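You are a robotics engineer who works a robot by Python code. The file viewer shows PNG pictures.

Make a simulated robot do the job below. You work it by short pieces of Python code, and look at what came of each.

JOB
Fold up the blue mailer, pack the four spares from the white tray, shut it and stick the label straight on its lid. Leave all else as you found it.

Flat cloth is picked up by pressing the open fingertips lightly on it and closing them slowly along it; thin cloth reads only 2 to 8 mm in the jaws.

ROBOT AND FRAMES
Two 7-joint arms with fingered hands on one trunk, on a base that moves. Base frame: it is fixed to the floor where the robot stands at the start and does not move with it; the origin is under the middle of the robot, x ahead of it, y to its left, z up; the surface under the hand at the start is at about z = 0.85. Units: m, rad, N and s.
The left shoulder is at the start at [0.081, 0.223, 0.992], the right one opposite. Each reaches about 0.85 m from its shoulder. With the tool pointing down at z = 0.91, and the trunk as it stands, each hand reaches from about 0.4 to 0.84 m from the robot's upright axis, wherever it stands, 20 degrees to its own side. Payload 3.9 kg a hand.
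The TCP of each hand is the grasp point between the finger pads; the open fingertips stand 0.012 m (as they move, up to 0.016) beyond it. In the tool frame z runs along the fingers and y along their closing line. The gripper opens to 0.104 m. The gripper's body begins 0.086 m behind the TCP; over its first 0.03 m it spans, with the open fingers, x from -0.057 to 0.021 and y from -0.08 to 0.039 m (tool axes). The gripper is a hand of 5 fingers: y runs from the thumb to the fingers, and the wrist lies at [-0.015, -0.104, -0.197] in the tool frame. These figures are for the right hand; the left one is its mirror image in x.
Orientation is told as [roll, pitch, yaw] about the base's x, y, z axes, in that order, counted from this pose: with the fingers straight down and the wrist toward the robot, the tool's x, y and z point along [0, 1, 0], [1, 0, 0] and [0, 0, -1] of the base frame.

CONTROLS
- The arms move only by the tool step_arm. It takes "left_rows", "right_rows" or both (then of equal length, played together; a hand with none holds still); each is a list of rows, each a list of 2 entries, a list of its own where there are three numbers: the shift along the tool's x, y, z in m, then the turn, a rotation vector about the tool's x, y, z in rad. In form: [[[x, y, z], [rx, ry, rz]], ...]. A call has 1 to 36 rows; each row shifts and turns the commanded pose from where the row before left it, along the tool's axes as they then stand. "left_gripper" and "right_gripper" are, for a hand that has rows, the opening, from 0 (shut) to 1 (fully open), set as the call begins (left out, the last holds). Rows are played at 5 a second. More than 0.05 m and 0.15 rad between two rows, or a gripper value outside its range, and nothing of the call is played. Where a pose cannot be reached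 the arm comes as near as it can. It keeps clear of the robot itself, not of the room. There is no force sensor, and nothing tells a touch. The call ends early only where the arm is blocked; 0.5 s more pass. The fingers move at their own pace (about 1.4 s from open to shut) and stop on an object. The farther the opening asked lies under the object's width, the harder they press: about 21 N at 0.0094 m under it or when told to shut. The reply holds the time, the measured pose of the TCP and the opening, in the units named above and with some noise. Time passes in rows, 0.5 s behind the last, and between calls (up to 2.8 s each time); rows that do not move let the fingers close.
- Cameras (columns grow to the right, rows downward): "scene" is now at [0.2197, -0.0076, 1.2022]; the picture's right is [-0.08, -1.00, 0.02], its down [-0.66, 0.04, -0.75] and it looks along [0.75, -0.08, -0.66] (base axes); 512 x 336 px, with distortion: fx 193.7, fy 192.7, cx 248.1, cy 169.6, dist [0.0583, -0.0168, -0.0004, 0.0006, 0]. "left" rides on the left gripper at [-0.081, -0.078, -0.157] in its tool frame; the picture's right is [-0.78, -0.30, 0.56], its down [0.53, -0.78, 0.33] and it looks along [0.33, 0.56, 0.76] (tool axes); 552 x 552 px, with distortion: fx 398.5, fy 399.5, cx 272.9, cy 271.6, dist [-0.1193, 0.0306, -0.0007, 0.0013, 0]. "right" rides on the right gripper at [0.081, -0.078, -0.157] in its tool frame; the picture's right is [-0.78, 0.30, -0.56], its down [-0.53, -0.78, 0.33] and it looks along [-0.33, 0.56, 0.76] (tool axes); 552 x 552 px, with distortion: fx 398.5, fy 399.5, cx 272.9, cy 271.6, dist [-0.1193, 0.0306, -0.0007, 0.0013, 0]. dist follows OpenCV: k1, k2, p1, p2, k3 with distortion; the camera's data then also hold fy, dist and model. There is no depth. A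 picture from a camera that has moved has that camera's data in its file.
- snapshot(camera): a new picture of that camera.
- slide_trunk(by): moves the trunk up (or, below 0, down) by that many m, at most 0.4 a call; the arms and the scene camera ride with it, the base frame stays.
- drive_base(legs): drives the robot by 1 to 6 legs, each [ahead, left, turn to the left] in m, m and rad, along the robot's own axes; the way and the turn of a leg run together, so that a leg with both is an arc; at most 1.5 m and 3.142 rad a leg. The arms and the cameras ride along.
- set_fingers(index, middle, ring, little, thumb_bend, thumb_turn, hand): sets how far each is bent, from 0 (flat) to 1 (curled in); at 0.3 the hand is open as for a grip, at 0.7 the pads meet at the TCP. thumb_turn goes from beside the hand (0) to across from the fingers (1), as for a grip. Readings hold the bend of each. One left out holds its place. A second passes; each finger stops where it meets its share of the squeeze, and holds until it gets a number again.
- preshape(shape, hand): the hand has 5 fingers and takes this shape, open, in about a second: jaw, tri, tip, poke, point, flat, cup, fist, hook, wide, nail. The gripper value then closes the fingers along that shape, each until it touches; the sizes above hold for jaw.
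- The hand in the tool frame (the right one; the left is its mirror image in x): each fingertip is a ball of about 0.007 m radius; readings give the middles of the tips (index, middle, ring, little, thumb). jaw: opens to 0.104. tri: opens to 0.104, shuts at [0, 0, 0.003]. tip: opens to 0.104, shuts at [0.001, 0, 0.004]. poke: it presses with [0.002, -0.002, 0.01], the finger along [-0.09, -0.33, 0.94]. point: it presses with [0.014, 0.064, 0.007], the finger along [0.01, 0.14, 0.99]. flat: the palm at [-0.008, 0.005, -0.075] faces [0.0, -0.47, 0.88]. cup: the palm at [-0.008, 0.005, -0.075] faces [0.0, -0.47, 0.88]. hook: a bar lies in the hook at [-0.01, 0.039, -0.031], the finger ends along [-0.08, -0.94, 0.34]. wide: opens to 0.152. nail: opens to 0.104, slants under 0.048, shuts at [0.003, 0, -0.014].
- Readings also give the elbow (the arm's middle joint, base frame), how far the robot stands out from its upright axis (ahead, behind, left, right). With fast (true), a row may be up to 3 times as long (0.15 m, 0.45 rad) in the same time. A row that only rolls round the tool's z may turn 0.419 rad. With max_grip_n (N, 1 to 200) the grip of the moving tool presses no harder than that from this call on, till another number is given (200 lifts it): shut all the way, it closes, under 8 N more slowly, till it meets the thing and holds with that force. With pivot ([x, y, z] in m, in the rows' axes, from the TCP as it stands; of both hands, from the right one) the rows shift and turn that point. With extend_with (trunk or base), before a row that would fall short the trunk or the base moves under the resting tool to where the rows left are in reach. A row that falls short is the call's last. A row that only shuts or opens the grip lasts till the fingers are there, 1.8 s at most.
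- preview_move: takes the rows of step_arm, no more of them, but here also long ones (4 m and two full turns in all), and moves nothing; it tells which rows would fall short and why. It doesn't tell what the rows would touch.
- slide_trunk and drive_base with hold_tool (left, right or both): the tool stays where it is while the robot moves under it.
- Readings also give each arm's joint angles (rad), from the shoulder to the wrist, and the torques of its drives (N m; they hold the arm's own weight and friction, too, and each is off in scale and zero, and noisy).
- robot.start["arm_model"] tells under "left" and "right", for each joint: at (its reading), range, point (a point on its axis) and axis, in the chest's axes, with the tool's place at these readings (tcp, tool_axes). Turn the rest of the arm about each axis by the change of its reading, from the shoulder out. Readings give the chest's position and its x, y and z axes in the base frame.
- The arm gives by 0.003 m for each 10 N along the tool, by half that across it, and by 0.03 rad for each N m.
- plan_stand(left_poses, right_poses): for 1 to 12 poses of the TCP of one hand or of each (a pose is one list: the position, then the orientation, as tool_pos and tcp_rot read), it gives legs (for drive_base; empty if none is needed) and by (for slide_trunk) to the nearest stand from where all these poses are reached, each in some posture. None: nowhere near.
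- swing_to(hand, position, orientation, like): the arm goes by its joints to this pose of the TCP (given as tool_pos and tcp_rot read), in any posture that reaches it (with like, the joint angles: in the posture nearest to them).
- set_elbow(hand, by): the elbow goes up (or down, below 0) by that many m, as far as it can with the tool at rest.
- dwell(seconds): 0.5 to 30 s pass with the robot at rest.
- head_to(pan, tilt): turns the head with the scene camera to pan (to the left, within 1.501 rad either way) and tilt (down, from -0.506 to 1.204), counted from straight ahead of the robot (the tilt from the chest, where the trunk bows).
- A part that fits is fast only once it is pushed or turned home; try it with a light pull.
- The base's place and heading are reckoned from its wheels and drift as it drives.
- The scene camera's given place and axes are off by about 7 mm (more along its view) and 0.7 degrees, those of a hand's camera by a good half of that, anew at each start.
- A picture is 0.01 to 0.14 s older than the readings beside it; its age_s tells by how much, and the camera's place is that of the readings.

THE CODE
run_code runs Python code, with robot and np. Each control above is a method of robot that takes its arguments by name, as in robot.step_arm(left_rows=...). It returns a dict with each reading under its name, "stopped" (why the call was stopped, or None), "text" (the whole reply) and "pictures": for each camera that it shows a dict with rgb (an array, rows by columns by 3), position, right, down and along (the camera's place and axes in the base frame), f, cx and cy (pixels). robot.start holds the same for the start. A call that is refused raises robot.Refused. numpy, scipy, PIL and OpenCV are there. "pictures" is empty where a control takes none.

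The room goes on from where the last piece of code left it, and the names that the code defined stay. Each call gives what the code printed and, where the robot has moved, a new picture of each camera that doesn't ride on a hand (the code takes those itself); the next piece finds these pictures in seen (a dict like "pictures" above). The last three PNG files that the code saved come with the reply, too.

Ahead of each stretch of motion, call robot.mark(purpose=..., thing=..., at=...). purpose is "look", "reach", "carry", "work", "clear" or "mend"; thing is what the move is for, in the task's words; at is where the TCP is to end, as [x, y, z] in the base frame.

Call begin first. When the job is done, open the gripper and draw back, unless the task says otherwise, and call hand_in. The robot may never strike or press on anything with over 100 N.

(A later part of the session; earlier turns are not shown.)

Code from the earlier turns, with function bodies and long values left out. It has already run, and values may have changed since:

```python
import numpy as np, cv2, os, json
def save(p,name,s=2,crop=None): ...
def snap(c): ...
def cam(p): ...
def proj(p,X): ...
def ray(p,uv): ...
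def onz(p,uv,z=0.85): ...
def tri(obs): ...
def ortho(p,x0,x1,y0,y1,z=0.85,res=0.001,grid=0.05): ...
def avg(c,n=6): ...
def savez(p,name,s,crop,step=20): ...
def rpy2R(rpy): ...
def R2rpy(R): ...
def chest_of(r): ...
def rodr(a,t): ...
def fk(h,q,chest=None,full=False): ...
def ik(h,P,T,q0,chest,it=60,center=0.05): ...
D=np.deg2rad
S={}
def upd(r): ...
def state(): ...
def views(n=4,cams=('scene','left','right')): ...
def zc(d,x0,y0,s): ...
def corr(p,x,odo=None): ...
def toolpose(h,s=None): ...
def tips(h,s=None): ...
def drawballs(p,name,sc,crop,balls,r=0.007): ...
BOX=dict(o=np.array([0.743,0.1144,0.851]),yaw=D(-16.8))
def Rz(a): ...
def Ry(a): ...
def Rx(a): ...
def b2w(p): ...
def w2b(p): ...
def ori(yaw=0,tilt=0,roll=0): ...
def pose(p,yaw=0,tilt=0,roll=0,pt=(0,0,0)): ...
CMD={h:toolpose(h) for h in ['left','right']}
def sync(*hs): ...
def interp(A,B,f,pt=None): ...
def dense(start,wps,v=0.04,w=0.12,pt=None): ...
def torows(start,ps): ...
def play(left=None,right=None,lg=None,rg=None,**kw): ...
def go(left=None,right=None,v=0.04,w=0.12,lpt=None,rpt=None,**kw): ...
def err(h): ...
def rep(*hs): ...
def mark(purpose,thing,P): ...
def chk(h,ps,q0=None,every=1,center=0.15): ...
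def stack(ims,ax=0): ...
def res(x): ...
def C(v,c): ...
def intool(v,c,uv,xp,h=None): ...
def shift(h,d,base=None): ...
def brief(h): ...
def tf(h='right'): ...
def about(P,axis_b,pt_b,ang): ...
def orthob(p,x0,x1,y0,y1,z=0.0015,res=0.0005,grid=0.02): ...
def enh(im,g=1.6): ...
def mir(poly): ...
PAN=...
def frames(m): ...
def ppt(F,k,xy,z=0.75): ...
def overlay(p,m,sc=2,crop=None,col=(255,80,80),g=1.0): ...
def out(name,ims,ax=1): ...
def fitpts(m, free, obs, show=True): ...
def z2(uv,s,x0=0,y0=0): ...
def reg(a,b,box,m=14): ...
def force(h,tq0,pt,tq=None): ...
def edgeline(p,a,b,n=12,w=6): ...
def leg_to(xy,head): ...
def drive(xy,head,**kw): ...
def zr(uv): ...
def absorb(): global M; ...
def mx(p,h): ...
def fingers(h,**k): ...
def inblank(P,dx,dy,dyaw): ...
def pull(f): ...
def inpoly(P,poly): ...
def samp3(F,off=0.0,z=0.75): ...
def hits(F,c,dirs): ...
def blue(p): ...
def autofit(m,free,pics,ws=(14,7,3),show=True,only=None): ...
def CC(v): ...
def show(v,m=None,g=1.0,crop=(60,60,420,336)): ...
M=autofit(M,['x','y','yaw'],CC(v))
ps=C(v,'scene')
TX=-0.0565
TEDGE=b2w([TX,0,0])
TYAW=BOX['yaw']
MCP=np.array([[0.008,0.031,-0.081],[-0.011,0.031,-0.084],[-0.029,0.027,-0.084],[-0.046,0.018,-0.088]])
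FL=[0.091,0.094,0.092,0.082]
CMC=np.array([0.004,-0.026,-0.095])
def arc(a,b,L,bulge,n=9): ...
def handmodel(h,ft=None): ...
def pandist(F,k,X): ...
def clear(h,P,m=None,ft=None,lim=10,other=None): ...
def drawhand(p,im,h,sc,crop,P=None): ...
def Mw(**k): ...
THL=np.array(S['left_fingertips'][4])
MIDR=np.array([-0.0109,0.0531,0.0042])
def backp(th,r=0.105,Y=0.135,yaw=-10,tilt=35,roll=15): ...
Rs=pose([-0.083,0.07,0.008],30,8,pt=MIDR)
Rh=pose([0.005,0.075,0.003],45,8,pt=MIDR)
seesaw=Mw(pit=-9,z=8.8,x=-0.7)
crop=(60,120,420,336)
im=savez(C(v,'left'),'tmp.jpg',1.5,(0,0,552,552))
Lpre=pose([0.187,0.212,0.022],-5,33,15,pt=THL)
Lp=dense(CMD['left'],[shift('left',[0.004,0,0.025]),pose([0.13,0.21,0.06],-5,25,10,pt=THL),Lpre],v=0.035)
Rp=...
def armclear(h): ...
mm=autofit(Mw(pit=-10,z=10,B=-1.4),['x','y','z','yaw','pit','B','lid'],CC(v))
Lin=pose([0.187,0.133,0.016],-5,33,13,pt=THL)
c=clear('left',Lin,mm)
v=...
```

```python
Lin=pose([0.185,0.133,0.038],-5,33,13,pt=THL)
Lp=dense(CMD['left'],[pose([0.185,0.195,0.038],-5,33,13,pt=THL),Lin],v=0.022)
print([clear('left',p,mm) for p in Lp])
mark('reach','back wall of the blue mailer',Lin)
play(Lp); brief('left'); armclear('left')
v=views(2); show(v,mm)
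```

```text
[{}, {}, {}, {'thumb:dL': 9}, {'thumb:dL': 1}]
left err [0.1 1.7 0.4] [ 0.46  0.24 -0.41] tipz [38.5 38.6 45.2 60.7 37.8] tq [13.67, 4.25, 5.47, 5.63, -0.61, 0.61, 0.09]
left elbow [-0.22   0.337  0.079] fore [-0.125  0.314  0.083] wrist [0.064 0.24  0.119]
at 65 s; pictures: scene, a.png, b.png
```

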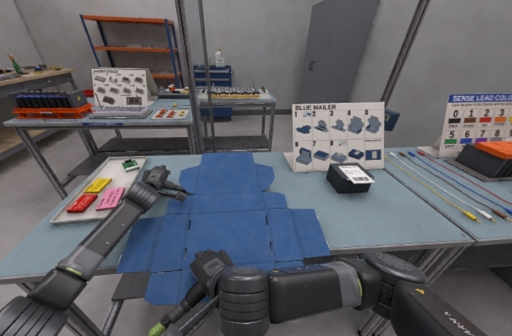

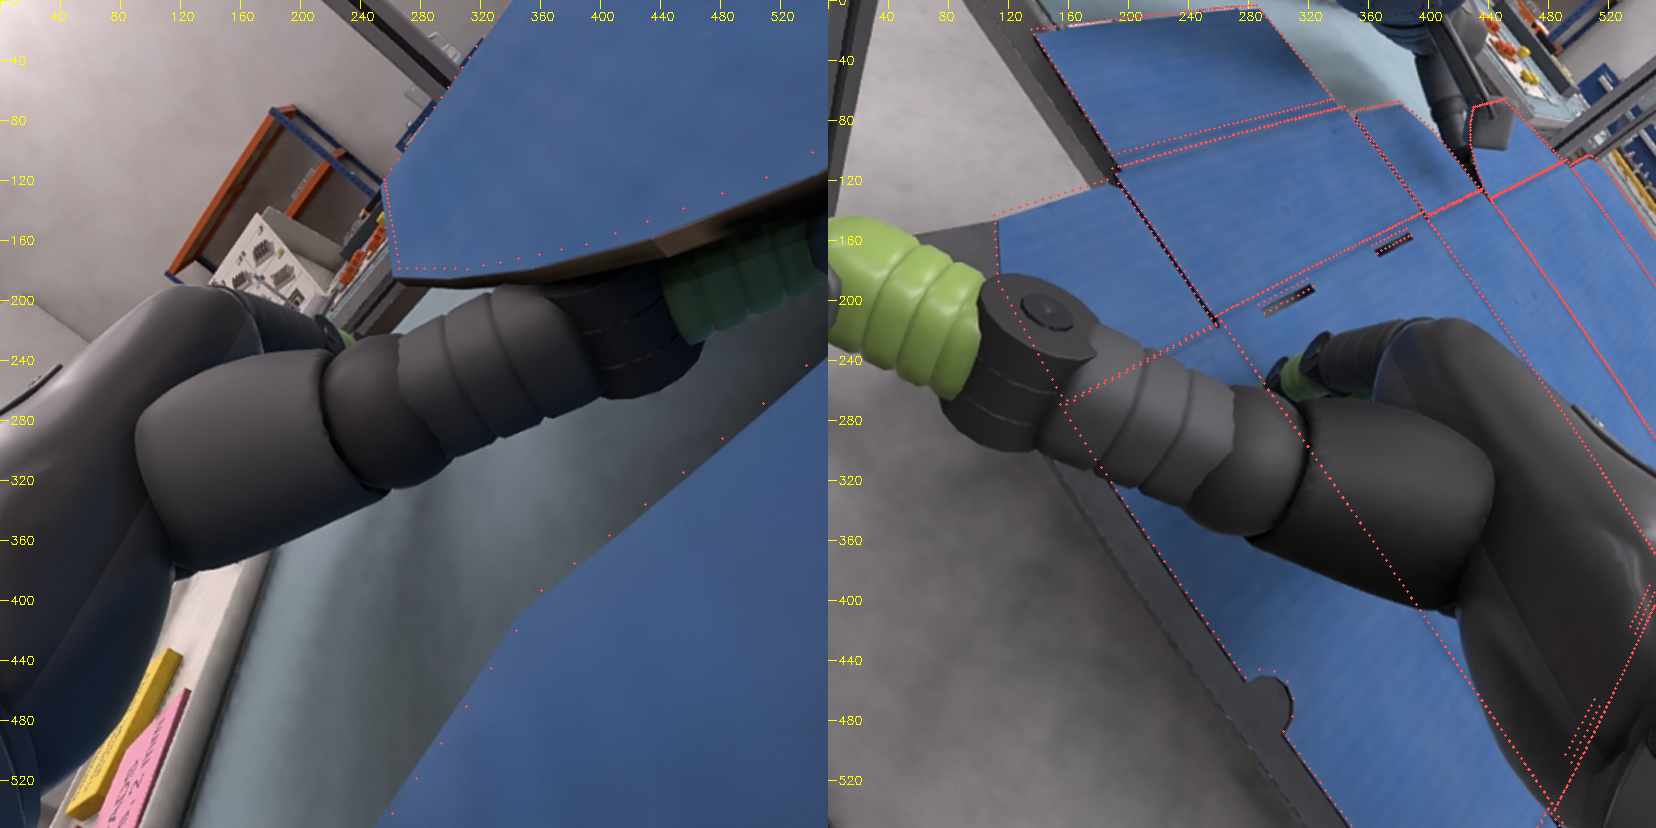

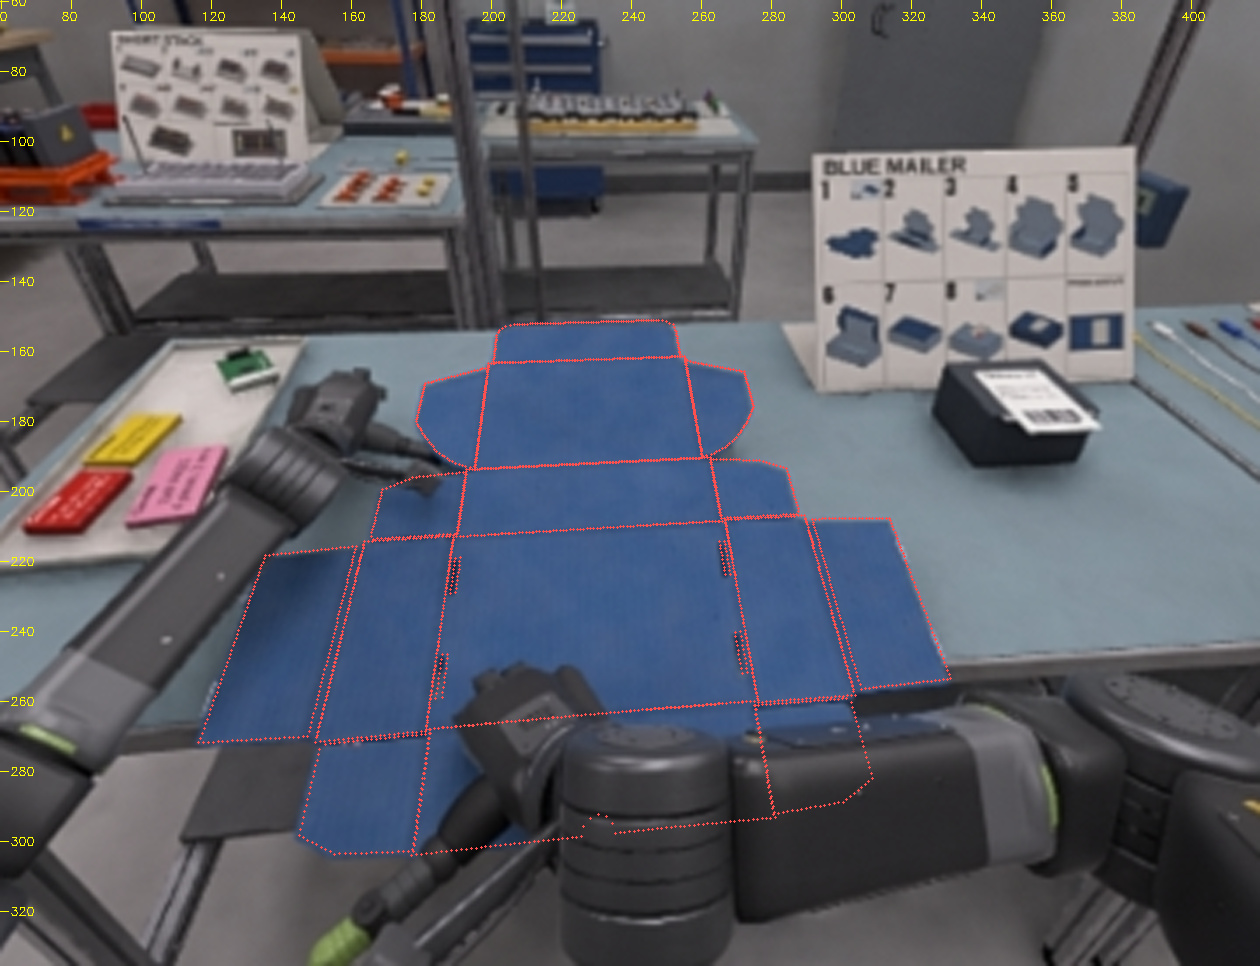

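```python
Rh=pose([0.004,0.078,0.001],42,8,pt=MIDR)
mark('work','base of the blue mailer',Rh)
go(right=[shift('right',[0,0,0.012])+(0.006,),pose([-0.045,0.074,0.033],36,8,pt=MIDR)+(0.02,),pose([0.0,0.078,0.028],42,8,pt=MIDR)+(0.025,),Rh+(0.006,)]); brief('right'); brief('left')
v=views(2); M=autofit(Mw(B=24),['x','y','yaw','B','lid','dL'],CC(v)); show(v)
```

```text
right err [0.3 0.4 7.1] [ 0.98 -0.92  0.06] tipz [ 9.7  9.7 13.  28.8 83.3] tq [8.78, 0.92, 3.68, -1.36, -0.11, -0.58, -0.37]
left err [-0.2  1.   0.7] [ 0.56 -0.28  0.15] tipz [39.2 39.4 45.9 61.4 34.7] tq [15.02, 3.59, 6.96, 6.17, -0.55, 0.61, 0.42]
{'x': 3.1, 'y': 1.5, 'yaw': -1.0, 'B': 17.8, 'lid': 2.4, 'dL': 17.7} n [31, 156, 382] med 0.33
at 68 s; pictures: scene, a.png, b.png
```

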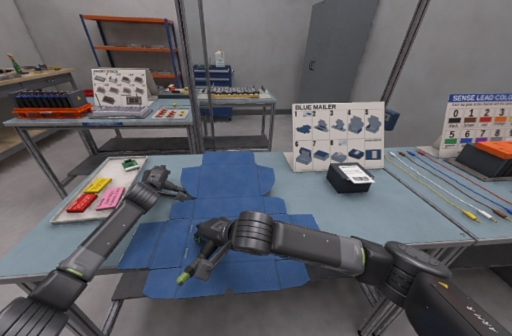

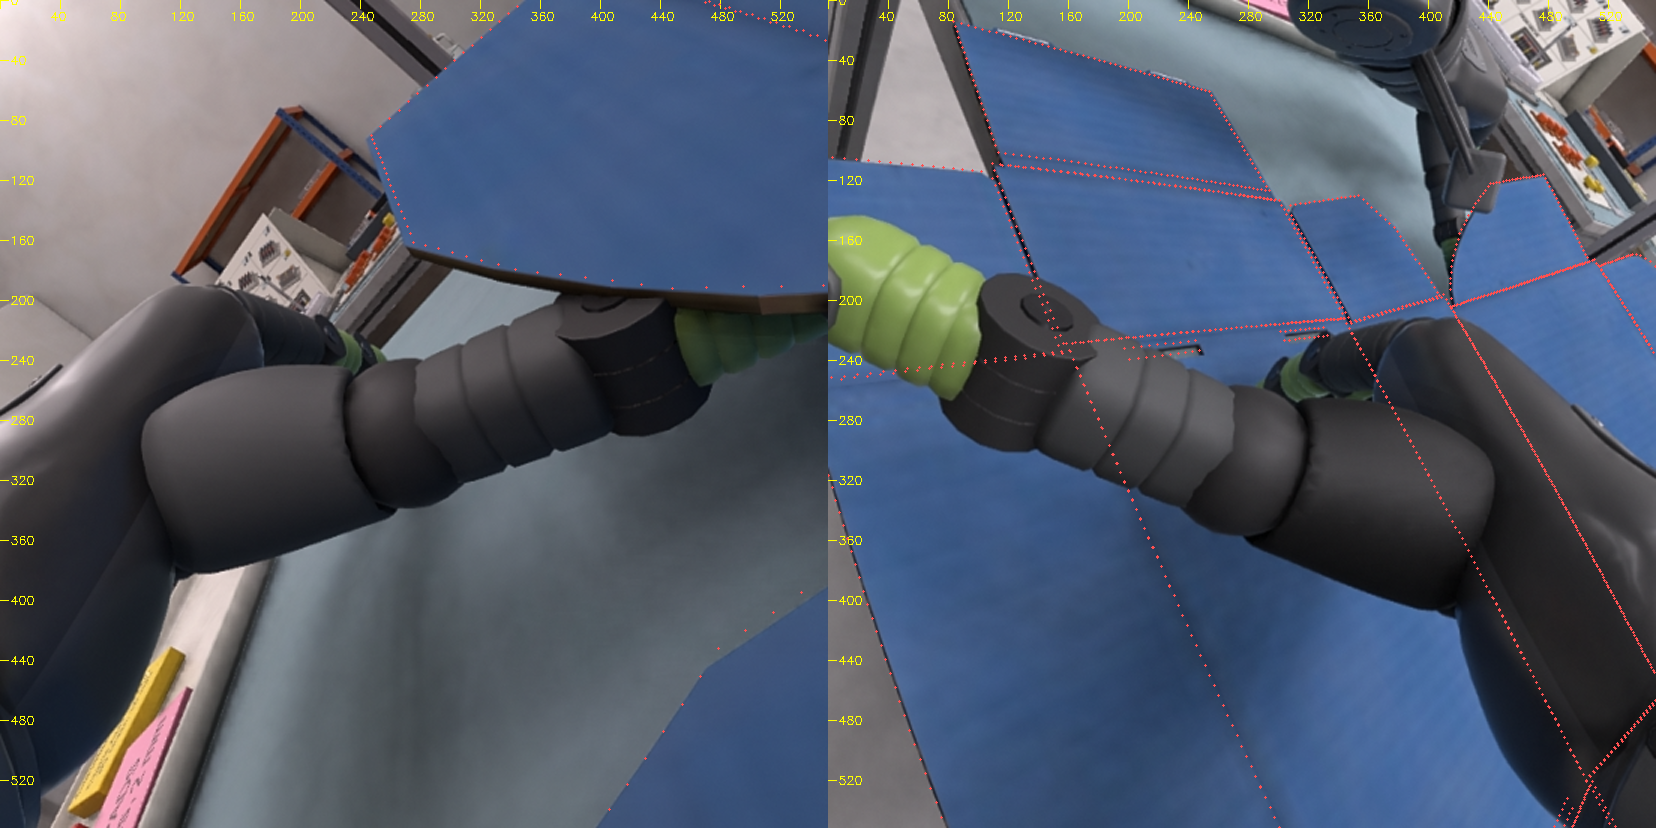

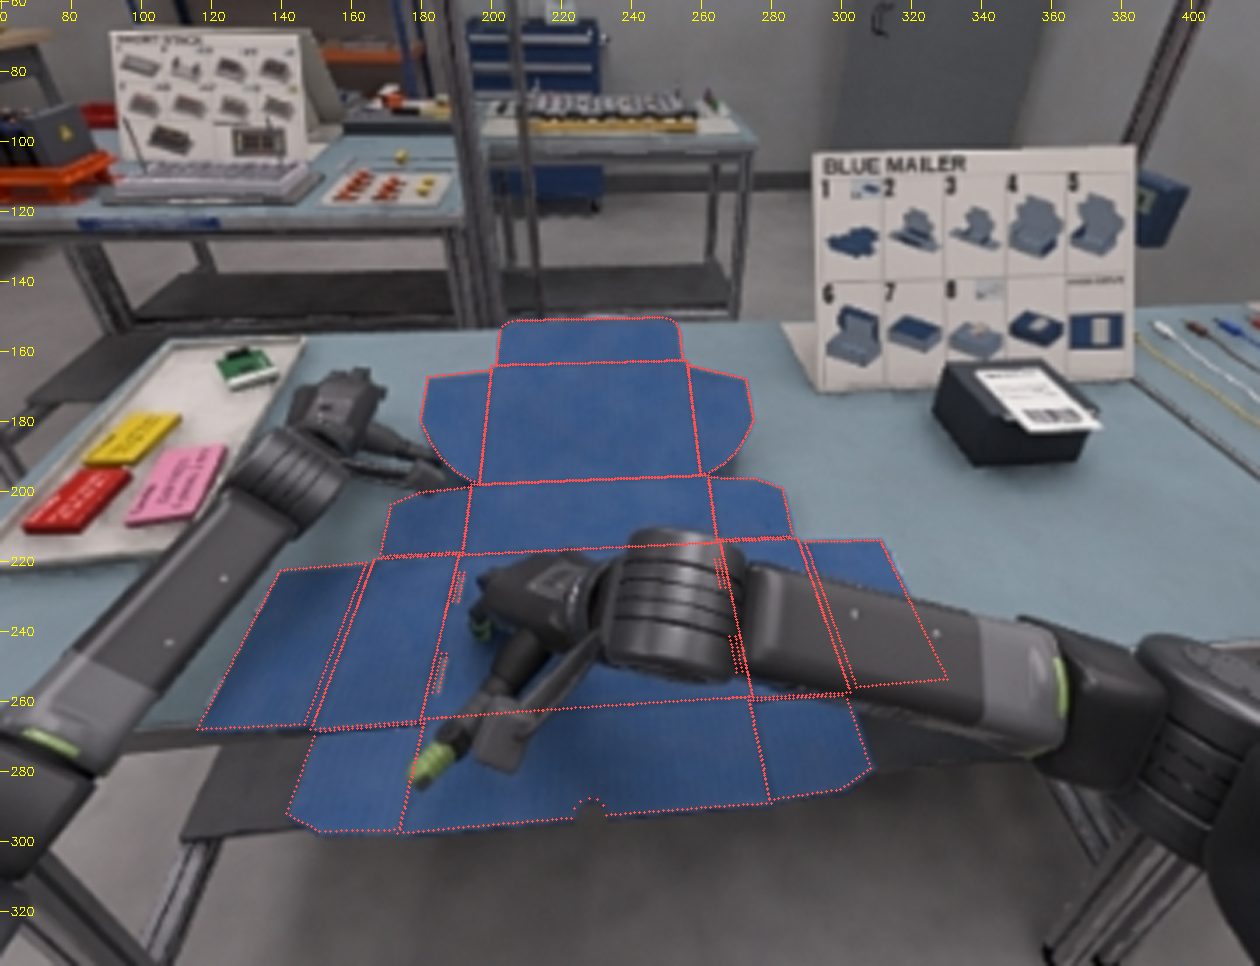

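```python
absorb()
def bp(th): return backp(th,r=0.108,Y=0.120,yaw=-5-th*0.12,tilt=33,roll=max(4,13-(th-22)*0.25))
ths=[24,30,38,46,54,62,70,78,86,93,100]
for th in (24,46,70,100,120): print(th,clear('left',bp(th),Mw(B=th,dL=10,lid=0),other=CMD['right']),clear('right',CMD['right'],Mw(B=th),lim=0))
mark('work','back wall of the blue mailer',bp(100))
play([bp(t) for t in ths]); brief('left'); brief('right'); print(S['left_fingertips'][4])
v=views(2); M=autofit(Mw(B=92,lid=4,dL=15),['x','y','yaw','B','lid','dL'],CC(v),ws=(25,14,7,3)); show(v,crop=(60,40,420,336))
```

```text
24 {'thumb:dL': -2, 'thumbtip:dL': 4, 'thumbtip:lid': 5, 'other camera-ring': 97} {'middletip:base': -6, 'indextip:base': -6, 'middletip:table': -5, 'indextip:table': -5, 'ringtip:base': -3, 'ringtip:table': -1}
46 {'thumbtip:dL': 3, 'thumbtip:lid': 4, 'thumb:dL': 4, 'other camera-middle': 103} {'middletip:base': -6, 'indextip:base': -6, 'middletip:table': -5, 'indextip:table': -5, 'ringtip:base': -3, 'ringtip:table': -1}
70 {'thumbtip:dL': 1, 'thumbtip:lid': 3, 'thumb:dL': 5, 'other camera-index': 102} {'middletip:base': -6, 'indextip:base': -6, 'middletip:table': -5, 'indextip:table': -5, 'ringtip:base': -3, 'ringtip:table': -1}
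100 {'thumbtip:dL': 0, 'thumbtip:lid': 2, 'thumb:dL': 5, 'other camera-palm': 87} {'middletip:base': -6, 'indextip:base': -6, 'middletip:table': -5, 'indextip:table': -5, 'ringtip:base': -3, 'ringtip:table': -1}
120 {'thumbtip:dL': -1, 'camera:dL': 0, 'thumbtip:lid': 2, 'thumb:dL': 5, 'bracket:dL': 8, 'other thumbtip-middle': 60} {'middletip:base': -6, 'indextip:base': -6, 'middletip:table': -5, 'indextip:table': -5, 'ringtip:base': -3, 'ringtip:table': -1}
left err [-1.   0.9 -0.1] [ 0.25 -0.02  0.14] tipz [ 93.1  91.   95.4 109.   94.9] tq [11.35, 5.18, 7.53, 5.08, 0.04, 0.79, 0.13]
right err [0.7 1.3 5.6] [ 0.8  -0.77 -0.18] tipz [ 8.   9.5 11.3 27.2 81.9] tq [9.78, 0.6, 3.7, -0.1, 0.06, -0.6, -0.39]
[-0.1051, -0.0441, -0.0729]
{'x': -1.1, 'y': -2.4, 'yaw': -0.4, 'B': 99.4, 'lid': 1.9, 'dL': 10.2} n [26, 112, 368] med 0.61
at 71 s; pictures: scene, a.png, b.png
```

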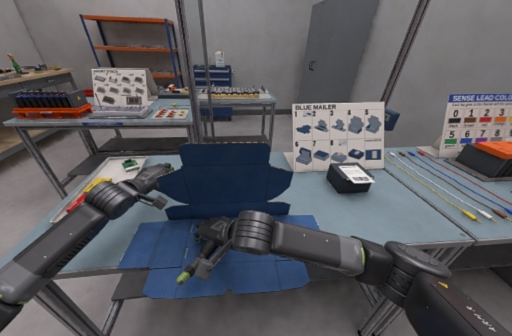

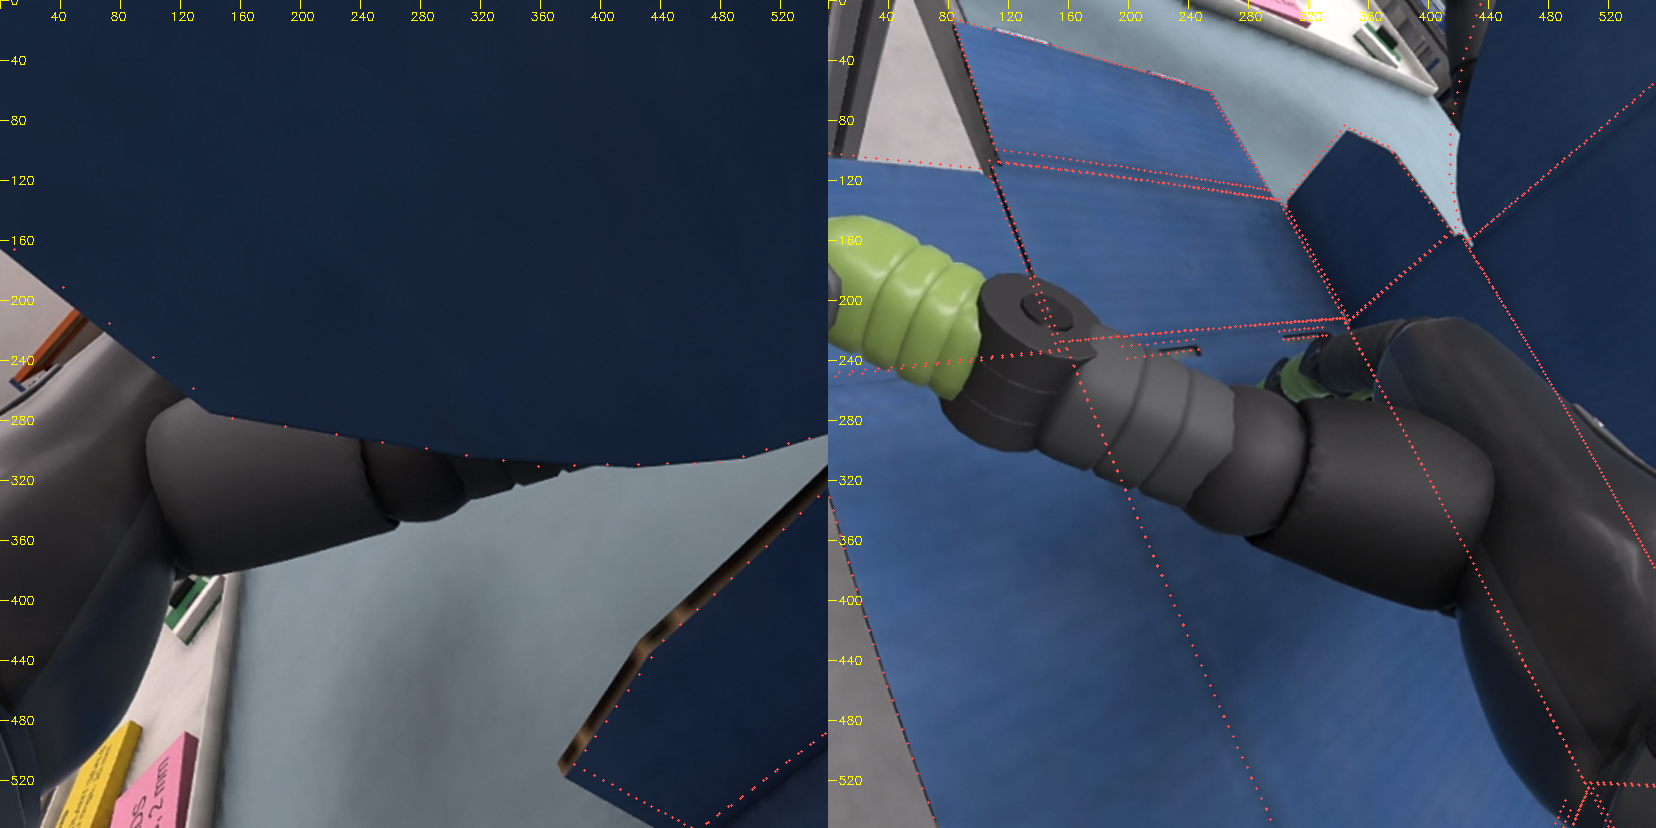

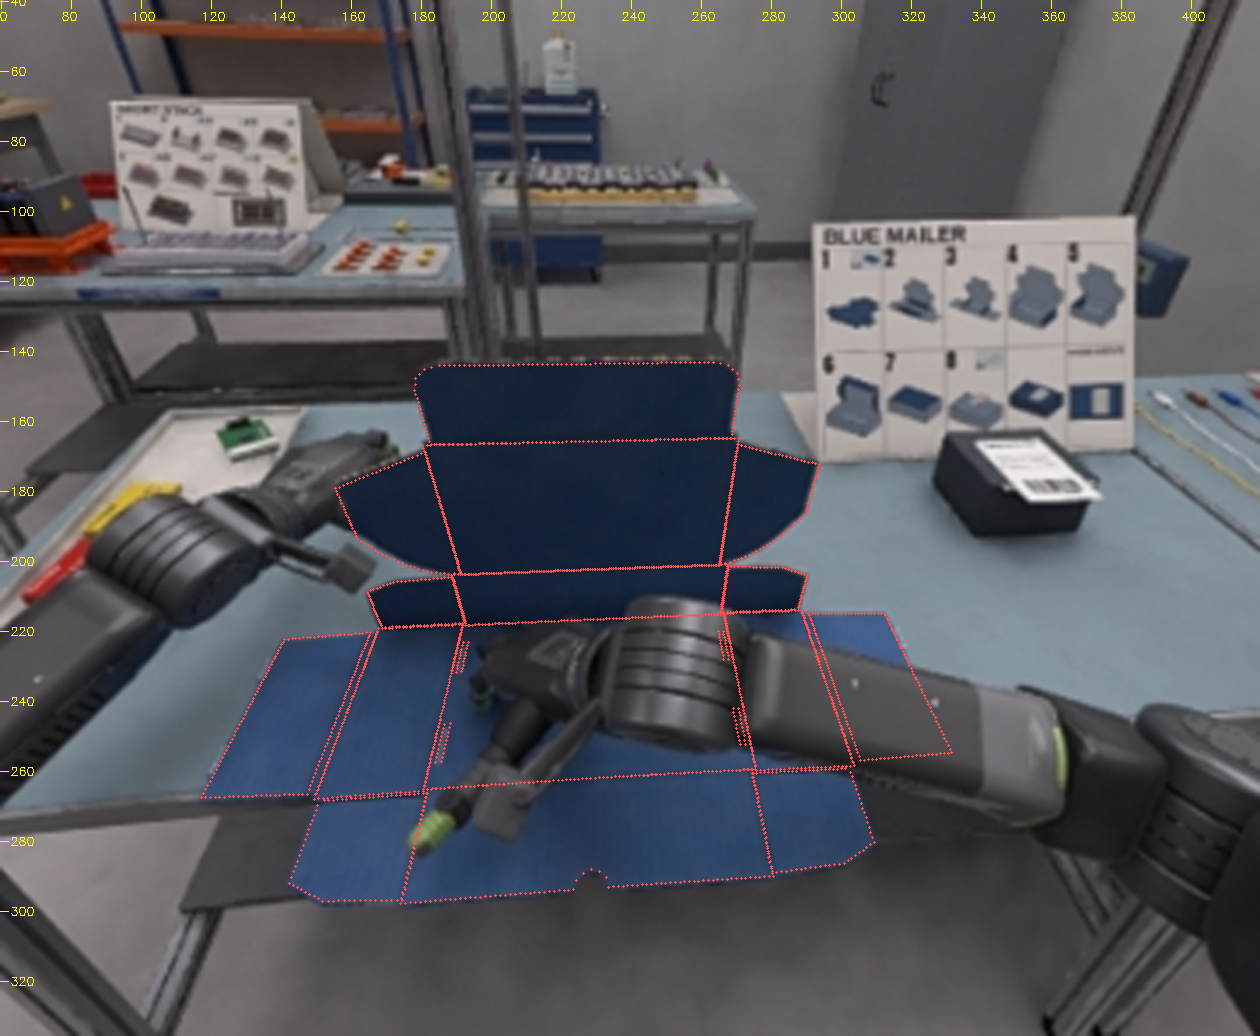

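```python
absorb(); M['B']=99.4
mark('clear','back wall of the blue mailer',bp(72))
play([bp(t) for t in (94,87,80,72)]); brief('left'); print(S['left_fingertips'][4])
v=views(2); M=autofit(Mw(B=82,lid=1,dL=8),['x','y','yaw','B','lid','dL'],CC(v),ws=(25,14,7,3)); show(v,crop=(60,40,420,336)); print(clear('left',toolpose('left')))
```

```text
left err [-1.3  1.2  0.1] [ 0.18 -0.11 -0.14] tipz [ 85.4  83.3  87.6 101.2 103.9] tq [13.96, 4.15, 7.58, 4.83, -0.21, 0.9, 0.22]
[-0.1089, -0.0362, -0.0882]
{'x': -0.5, 'y': -1.0, 'yaw': 0.0, 'B': 71.0, 'lid': 7.0, 'dL': 15.4} n [6, 122, 384] med 0.55
{'thumbtip:dL': 4, 'thumbtip:lid': 5, 'thumb:dL': 8}
at 72 s; pictures: scene, a.png, b.png
```

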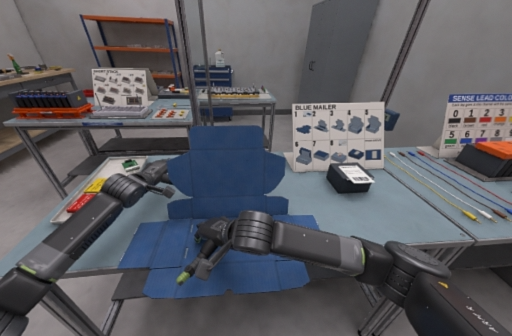

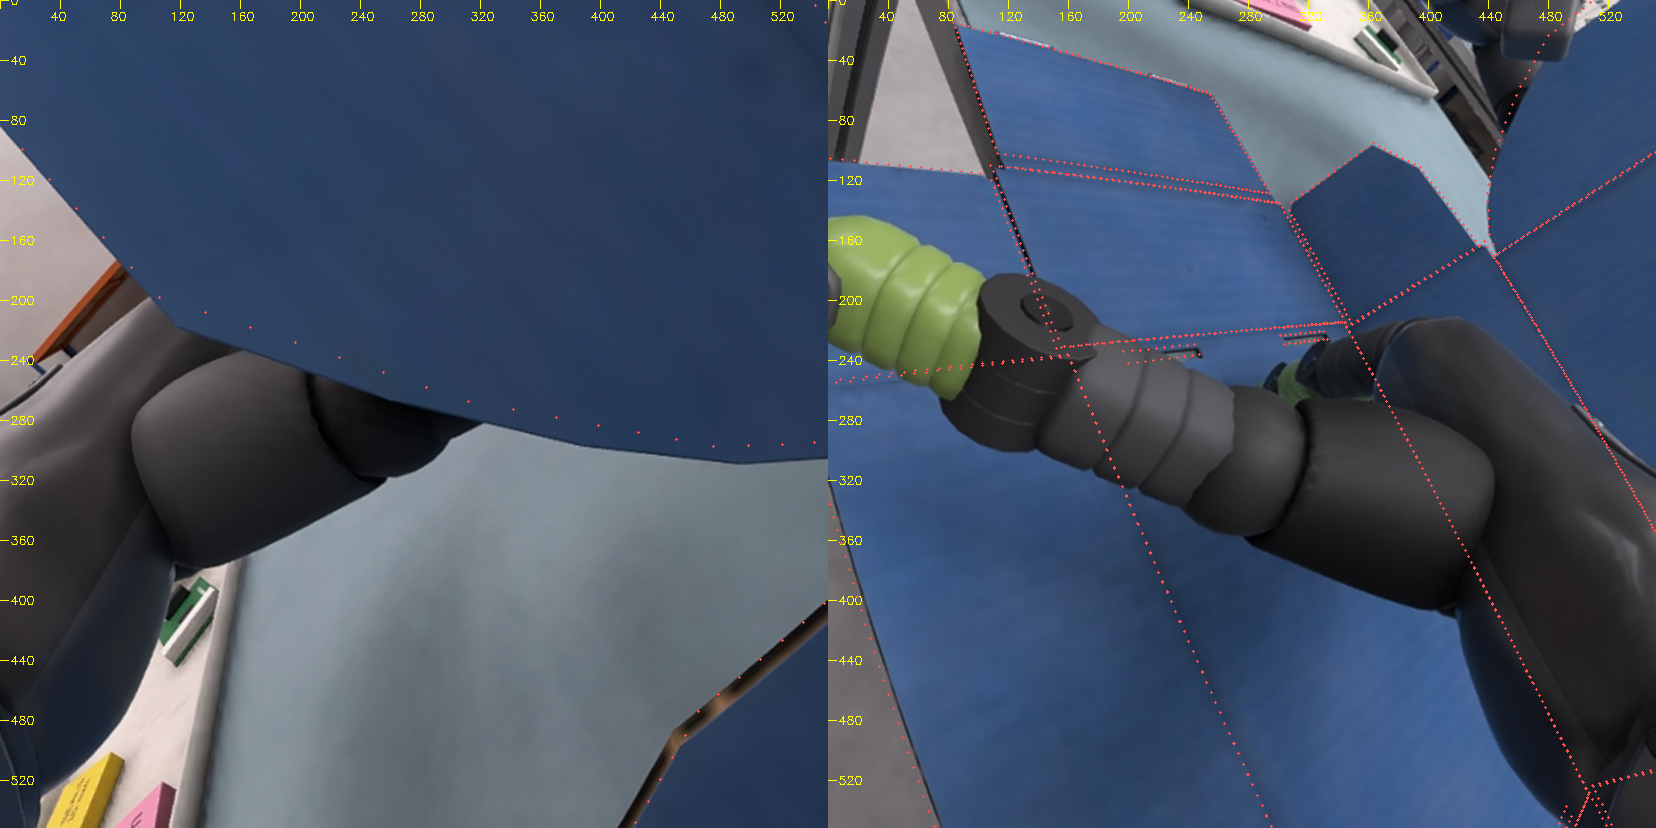

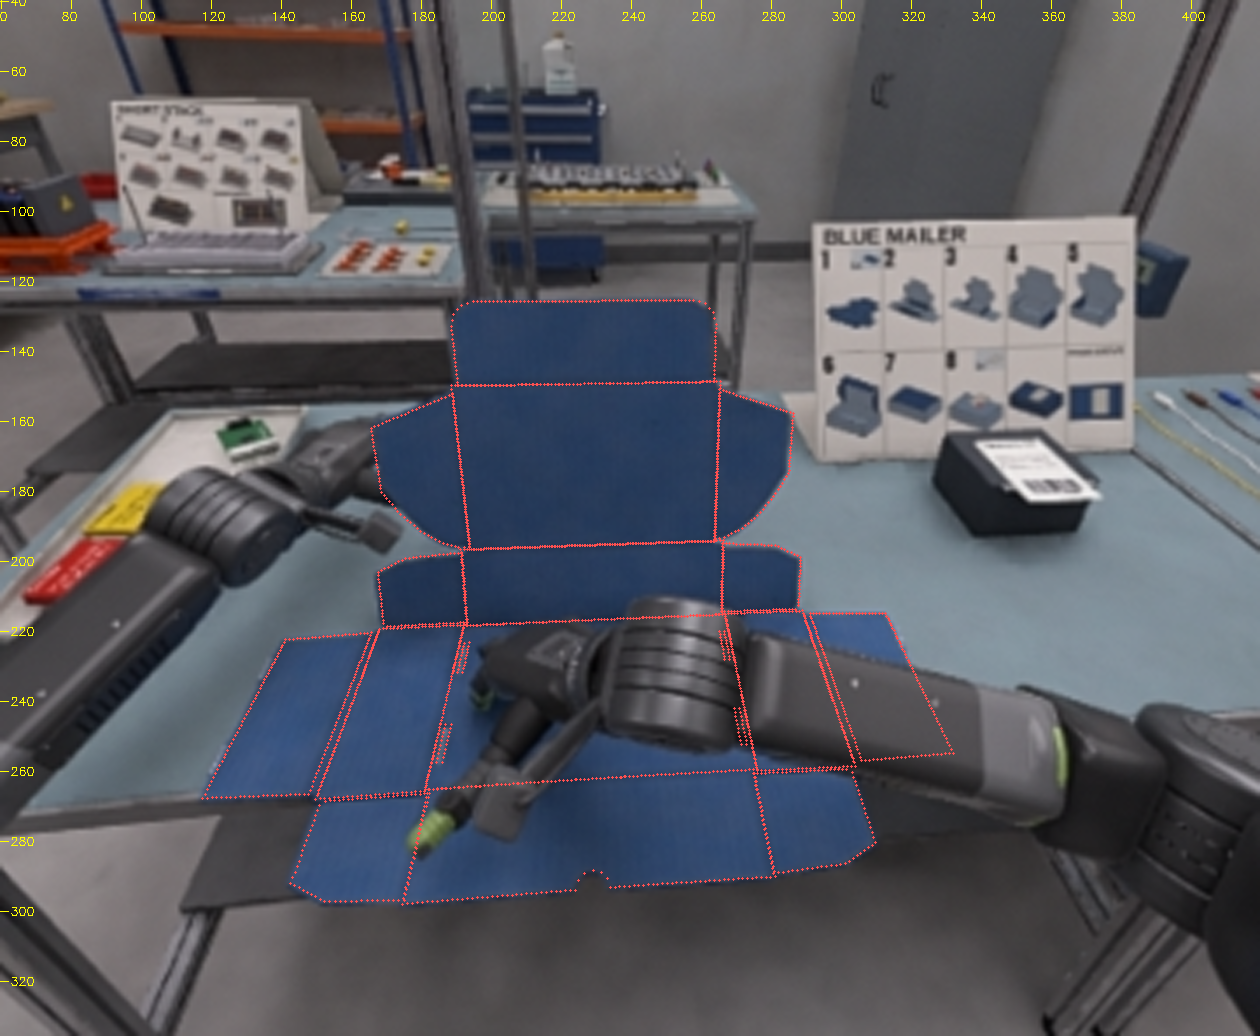

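```python
absorb()
mid=w2b(CMD['right'][0]+CMD['right'][1]@MIDR); print(mid)
def bp(th): return backp(th,r=0.108,Y=0.120,yaw=-5-th*0.12-max(0,th-90)*0.4,tilt=33+max(0,th-90)*0.25,roll=4)
for tl in (8,22,30):
    Rh2=pose(mid,43.4,tl,pt=MIDR)
    print(tl,{k:d for k,d in clear('right',Rh2,Mw(B=123,lid=8),lim=25).items() if 'base' not in k and 'table' not in k}); chk('right',[Rh2])
for th in (100,115,128): print(th,clear('left',bp(th),Mw(B=th-3,dL=15,lid=7),other=Rh2))
```

```text
[0.00060009 0.0799155  0.001     ]
8 {'wrist:tuck': -7, 'palm:lid': 4, 'wrist:lid': 8, 'little:lid': 10, 'ring:lid': 16, 'little:B': 20, 'cuff:tuck': 22, 'middle:lid': 23, 'cuff:lid': 24}
0 [ 1.2   0.39 -1.28  1.92  0.68 -1.19  0.73] e 0.0000 m 0.59 elbow [-0.18 -0.34  0.12] wrist [-0.13 -0.05  0.18]
22 {'palm:lid': 23}
0 [ 1.01  0.47 -1.25  2.01  0.35 -0.99  0.79] e 0.0000 m 0.50 elbow [-0.22 -0.37  0.07] wrist [-0.16 -0.08  0.13]
30 {}
0 [ 0.89  0.5  -1.23  2.02  0.15 -0.85  0.84] e 0.0000 m 0.49 elbow [-0.25 -0.37  0.05] wrist [-0.17 -0.09  0.1 ]
100 {'thumbtip:lid': 2, 'thumbtip:dL': 2, 'thumb:dL': 8, 'other thumbtip-middle': 107}
115 {'camera:dL': -4, 'thumbtip:dL': 2, 'thumbtip:lid': 3, 'thumb:dL': 9, 'other thumbtip-middle': 86}
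128 {'camera:dL': -13, 'thumbtip:lid': 3, 'thumbtip:dL': 3, 'thumb:dL': 10, 'other thumbtip-middle': 68}
at 72 s; pictures: none, as the robot has not moved
```

```python
Rh2=pose(mid,43.4,23,pt=MIDR)
for yw in (-15,-30,-45):
  for tl in (40,52,62):
    P=backp(126,r=0.105,Y=0.120,yaw=yw,tilt=tl,roll=4)
    q,e,m_,pts=ik('left',*P,S['left_joint angles'],chest_of(S),center=0.05)
    print(yw,tl,{k:d for k,d in clear('left',P,Mw(B=123,dL=16,lid=7),lim=25).items() if 'thumb' not in k},np.round(w2b(pts[3]),2),np.round(w2b(pts[5]),2),round(m_,2))
```

```text
-15 40 {'camera:dL': -4, 'bracket:dL': 4} [-0.32  0.42  0.06] [-0.07  0.26  0.14] 0.74
-15 52 {'camera:dL': 11, 'bracket:dL': 21} [-0.33  0.4   0.03] [-0.08  0.27  0.11] 0.74
-15 62 {'camera:dL': 22} [-0.35  0.37 -0.  ] [-0.08  0.27  0.09] 0.77
-30 40 {'camera:dL': -17, 'bracket:dL': 8} [-0.29  0.43  0.1 ] [-0.03  0.28  0.14] 0.93
-30 52 {'camera:dL': -1, 'bracket:dL': 17} [-0.3   0.42  0.08] [-0.03  0.29  0.11] 0.94
-30 62 {'camera:dL': 10} [-0.31  0.41  0.06] [-0.04  0.29  0.09] 0.96
-45 40 {'camera:dL': -2} [-0.26  0.41  0.12] [0.02 0.29 0.14] 1.1
-45 52 {'camera:dL': 0} [-0.24  0.43  0.21] [0.01 0.3  0.11] 0.83
-45 62 {'camera:dL': 7} [-0.25  0.43  0.16] [0.01 0.3  0.09] 1.08
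at 72 s; pictures: none, as the robot has not moved
```

```python
def bp2(th,f): return backp(th,r=0.107,Y=0.120,yaw=-14.5,tilt=33+22*f,roll=4)
ths=[80,88,96,104,111,117,122,125]; fs=[0.15,0.35,0.55,0.75,0.9,1,1,1]
mark('work','back wall of the blue mailer',bp2(125,1))
play([bp2(t,f) for t,f in zip(ths,fs)],dense(CMD['right'],[Rh2],w=0.07,pt=MIDR)); brief('left'); brief('right'); print(S['left_fingertips'][4]); armclear('left'); armclear('right')
v=views(2); M=autofit(Mw(B=121,lid=7,dL=15),['x','y','yaw','B','lid','dL'],CC(v),ws=(25,14,7,3)); show(v,crop=(60,40,420,336))
```

```text
left err [-0.3  1.1  0.5] [-0.13  0.27  0.03] tipz [127.  123.5 126.  134.7  99. ] tq [9.32, 7.28, 4.7, 5.54, -0.18, 0.65, -0.08]
right err [-0.1 -1.8  5.4] [ 0.54 -0.8  -0.26] tipz [ 7.4  9.4 10.5 25.1 51.5] tq [8.84, -0.12, 3.33, 0.92, 0.19, -0.28, -0.37]
[-0.108, -0.034, -0.0856]
left elbow [-0.339  0.385  0.013] fore [-0.249  0.352  0.036] wrist [-0.078  0.266  0.111]
right elbow [-0.226 -0.375  0.072] fore [-0.193 -0.278  0.082] wrist [-0.162 -0.08   0.128]
{'x': 1.0, 'y': 2.5, 'yaw': 0.0, 'B': 122.9, 'lid': 2.4, 'dL': 2.5} n [43, 123, 279] med 0.49
at 74 s; pictures: scene, a.png, b.png
```

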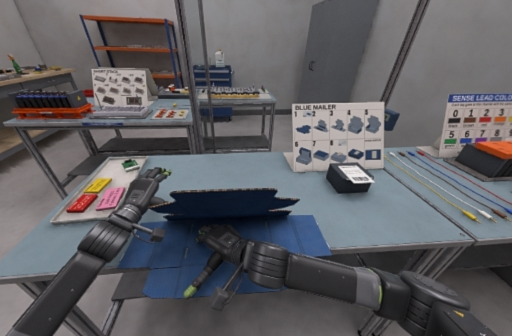

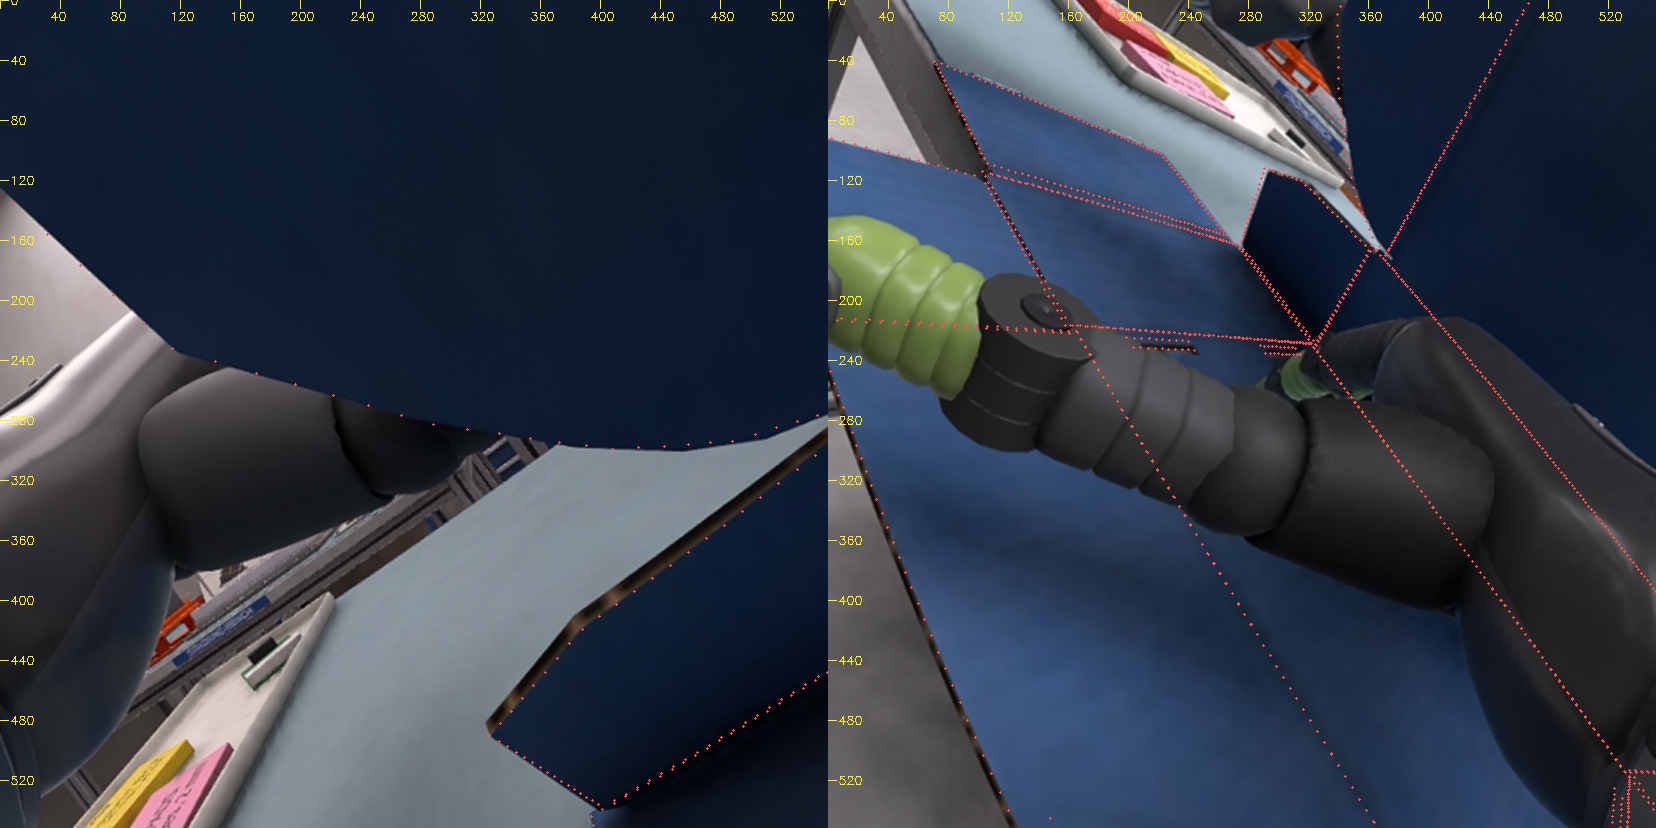

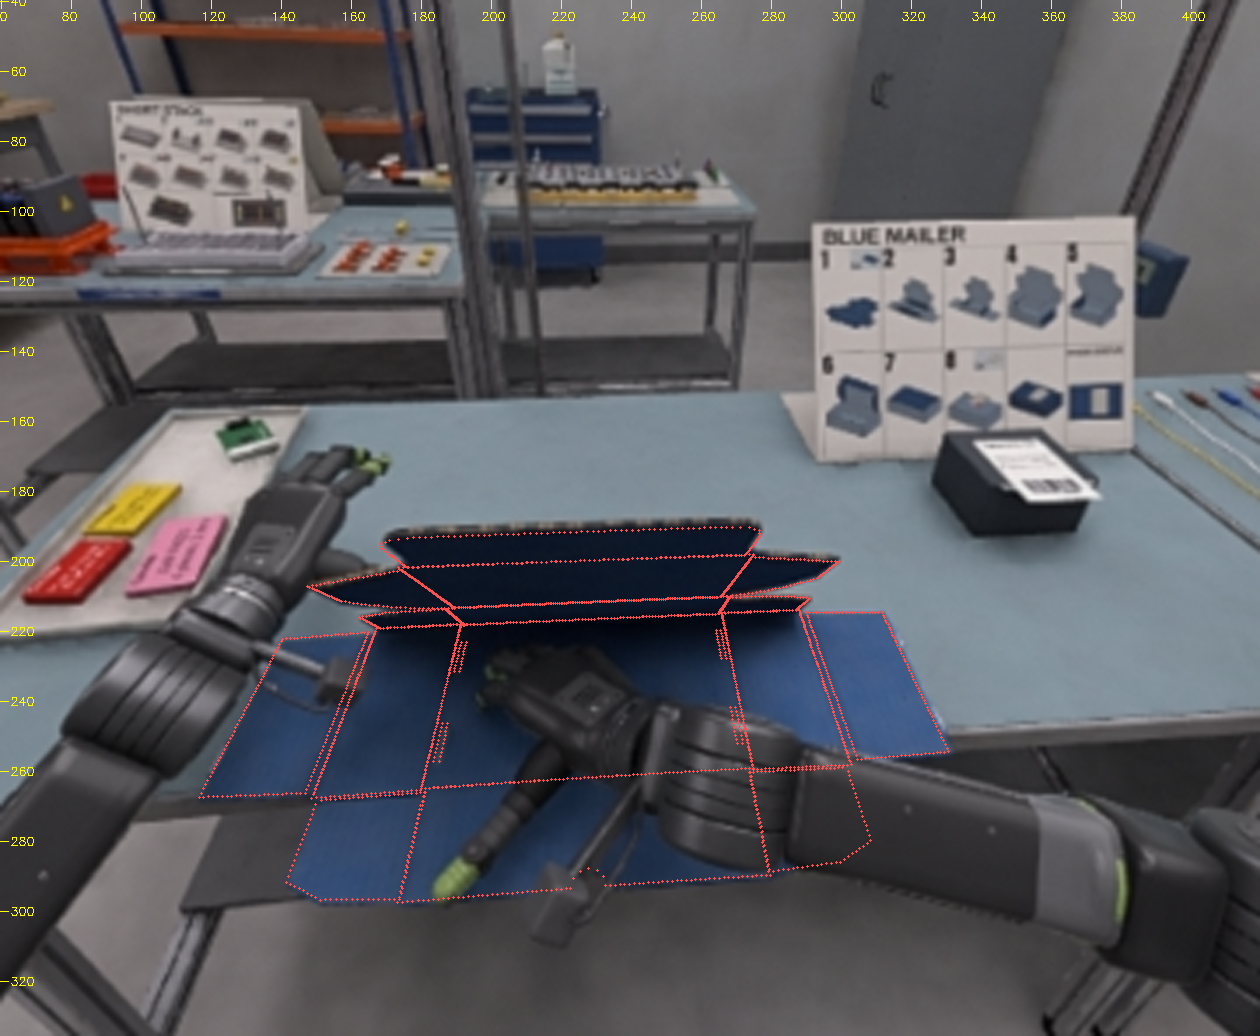

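```python
absorb()
mark('clear','back wall of the blue mailer',bp2(76,0.4))
play([bp2(t,f) for t,f in zip([118,109,100,92,84,76],[1,0.95,0.85,0.7,0.55,0.4])]); brief('left'); print(S['left_fingertips'][4])
v=views(2); M=autofit(Mw(B=92,lid=3,dL=5),['x','y','yaw','B','lid','dL'],CC(v),ws=(25,14,7,3)); show(v,crop=(60,40,420,336)); print(clear('left',toolpose('left'),lim=30))
```

```text
left err [-1.9  1.1 -1.1] [ 0.09  0.13 -0.02] tipz [105.3 102.6 106.2 118.1 100.1] tq [13.01, 4.11, 7.52, 4.04, -0.33, 0.72, 0.06]
[-0.1083, -0.0389, -0.0837]
{'x': -1.0, 'y': -0.1, 'yaw': -0.2, 'B': 77.1, 'lid': 0.1, 'dL': -0.5} n [19, 140, 374] med 0.48
{'thumbtip:dL': 3, 'thumb:dL': 5, 'thumbtip:lid': 6, 'thumb:lid': 14, 'thumbtip:B': 23, 'thumbtip:eBL': 25, 'thumb:B': 27, 'thumb:eBL': 29}
at 76 s; pictures: scene, a.png, b.png
```

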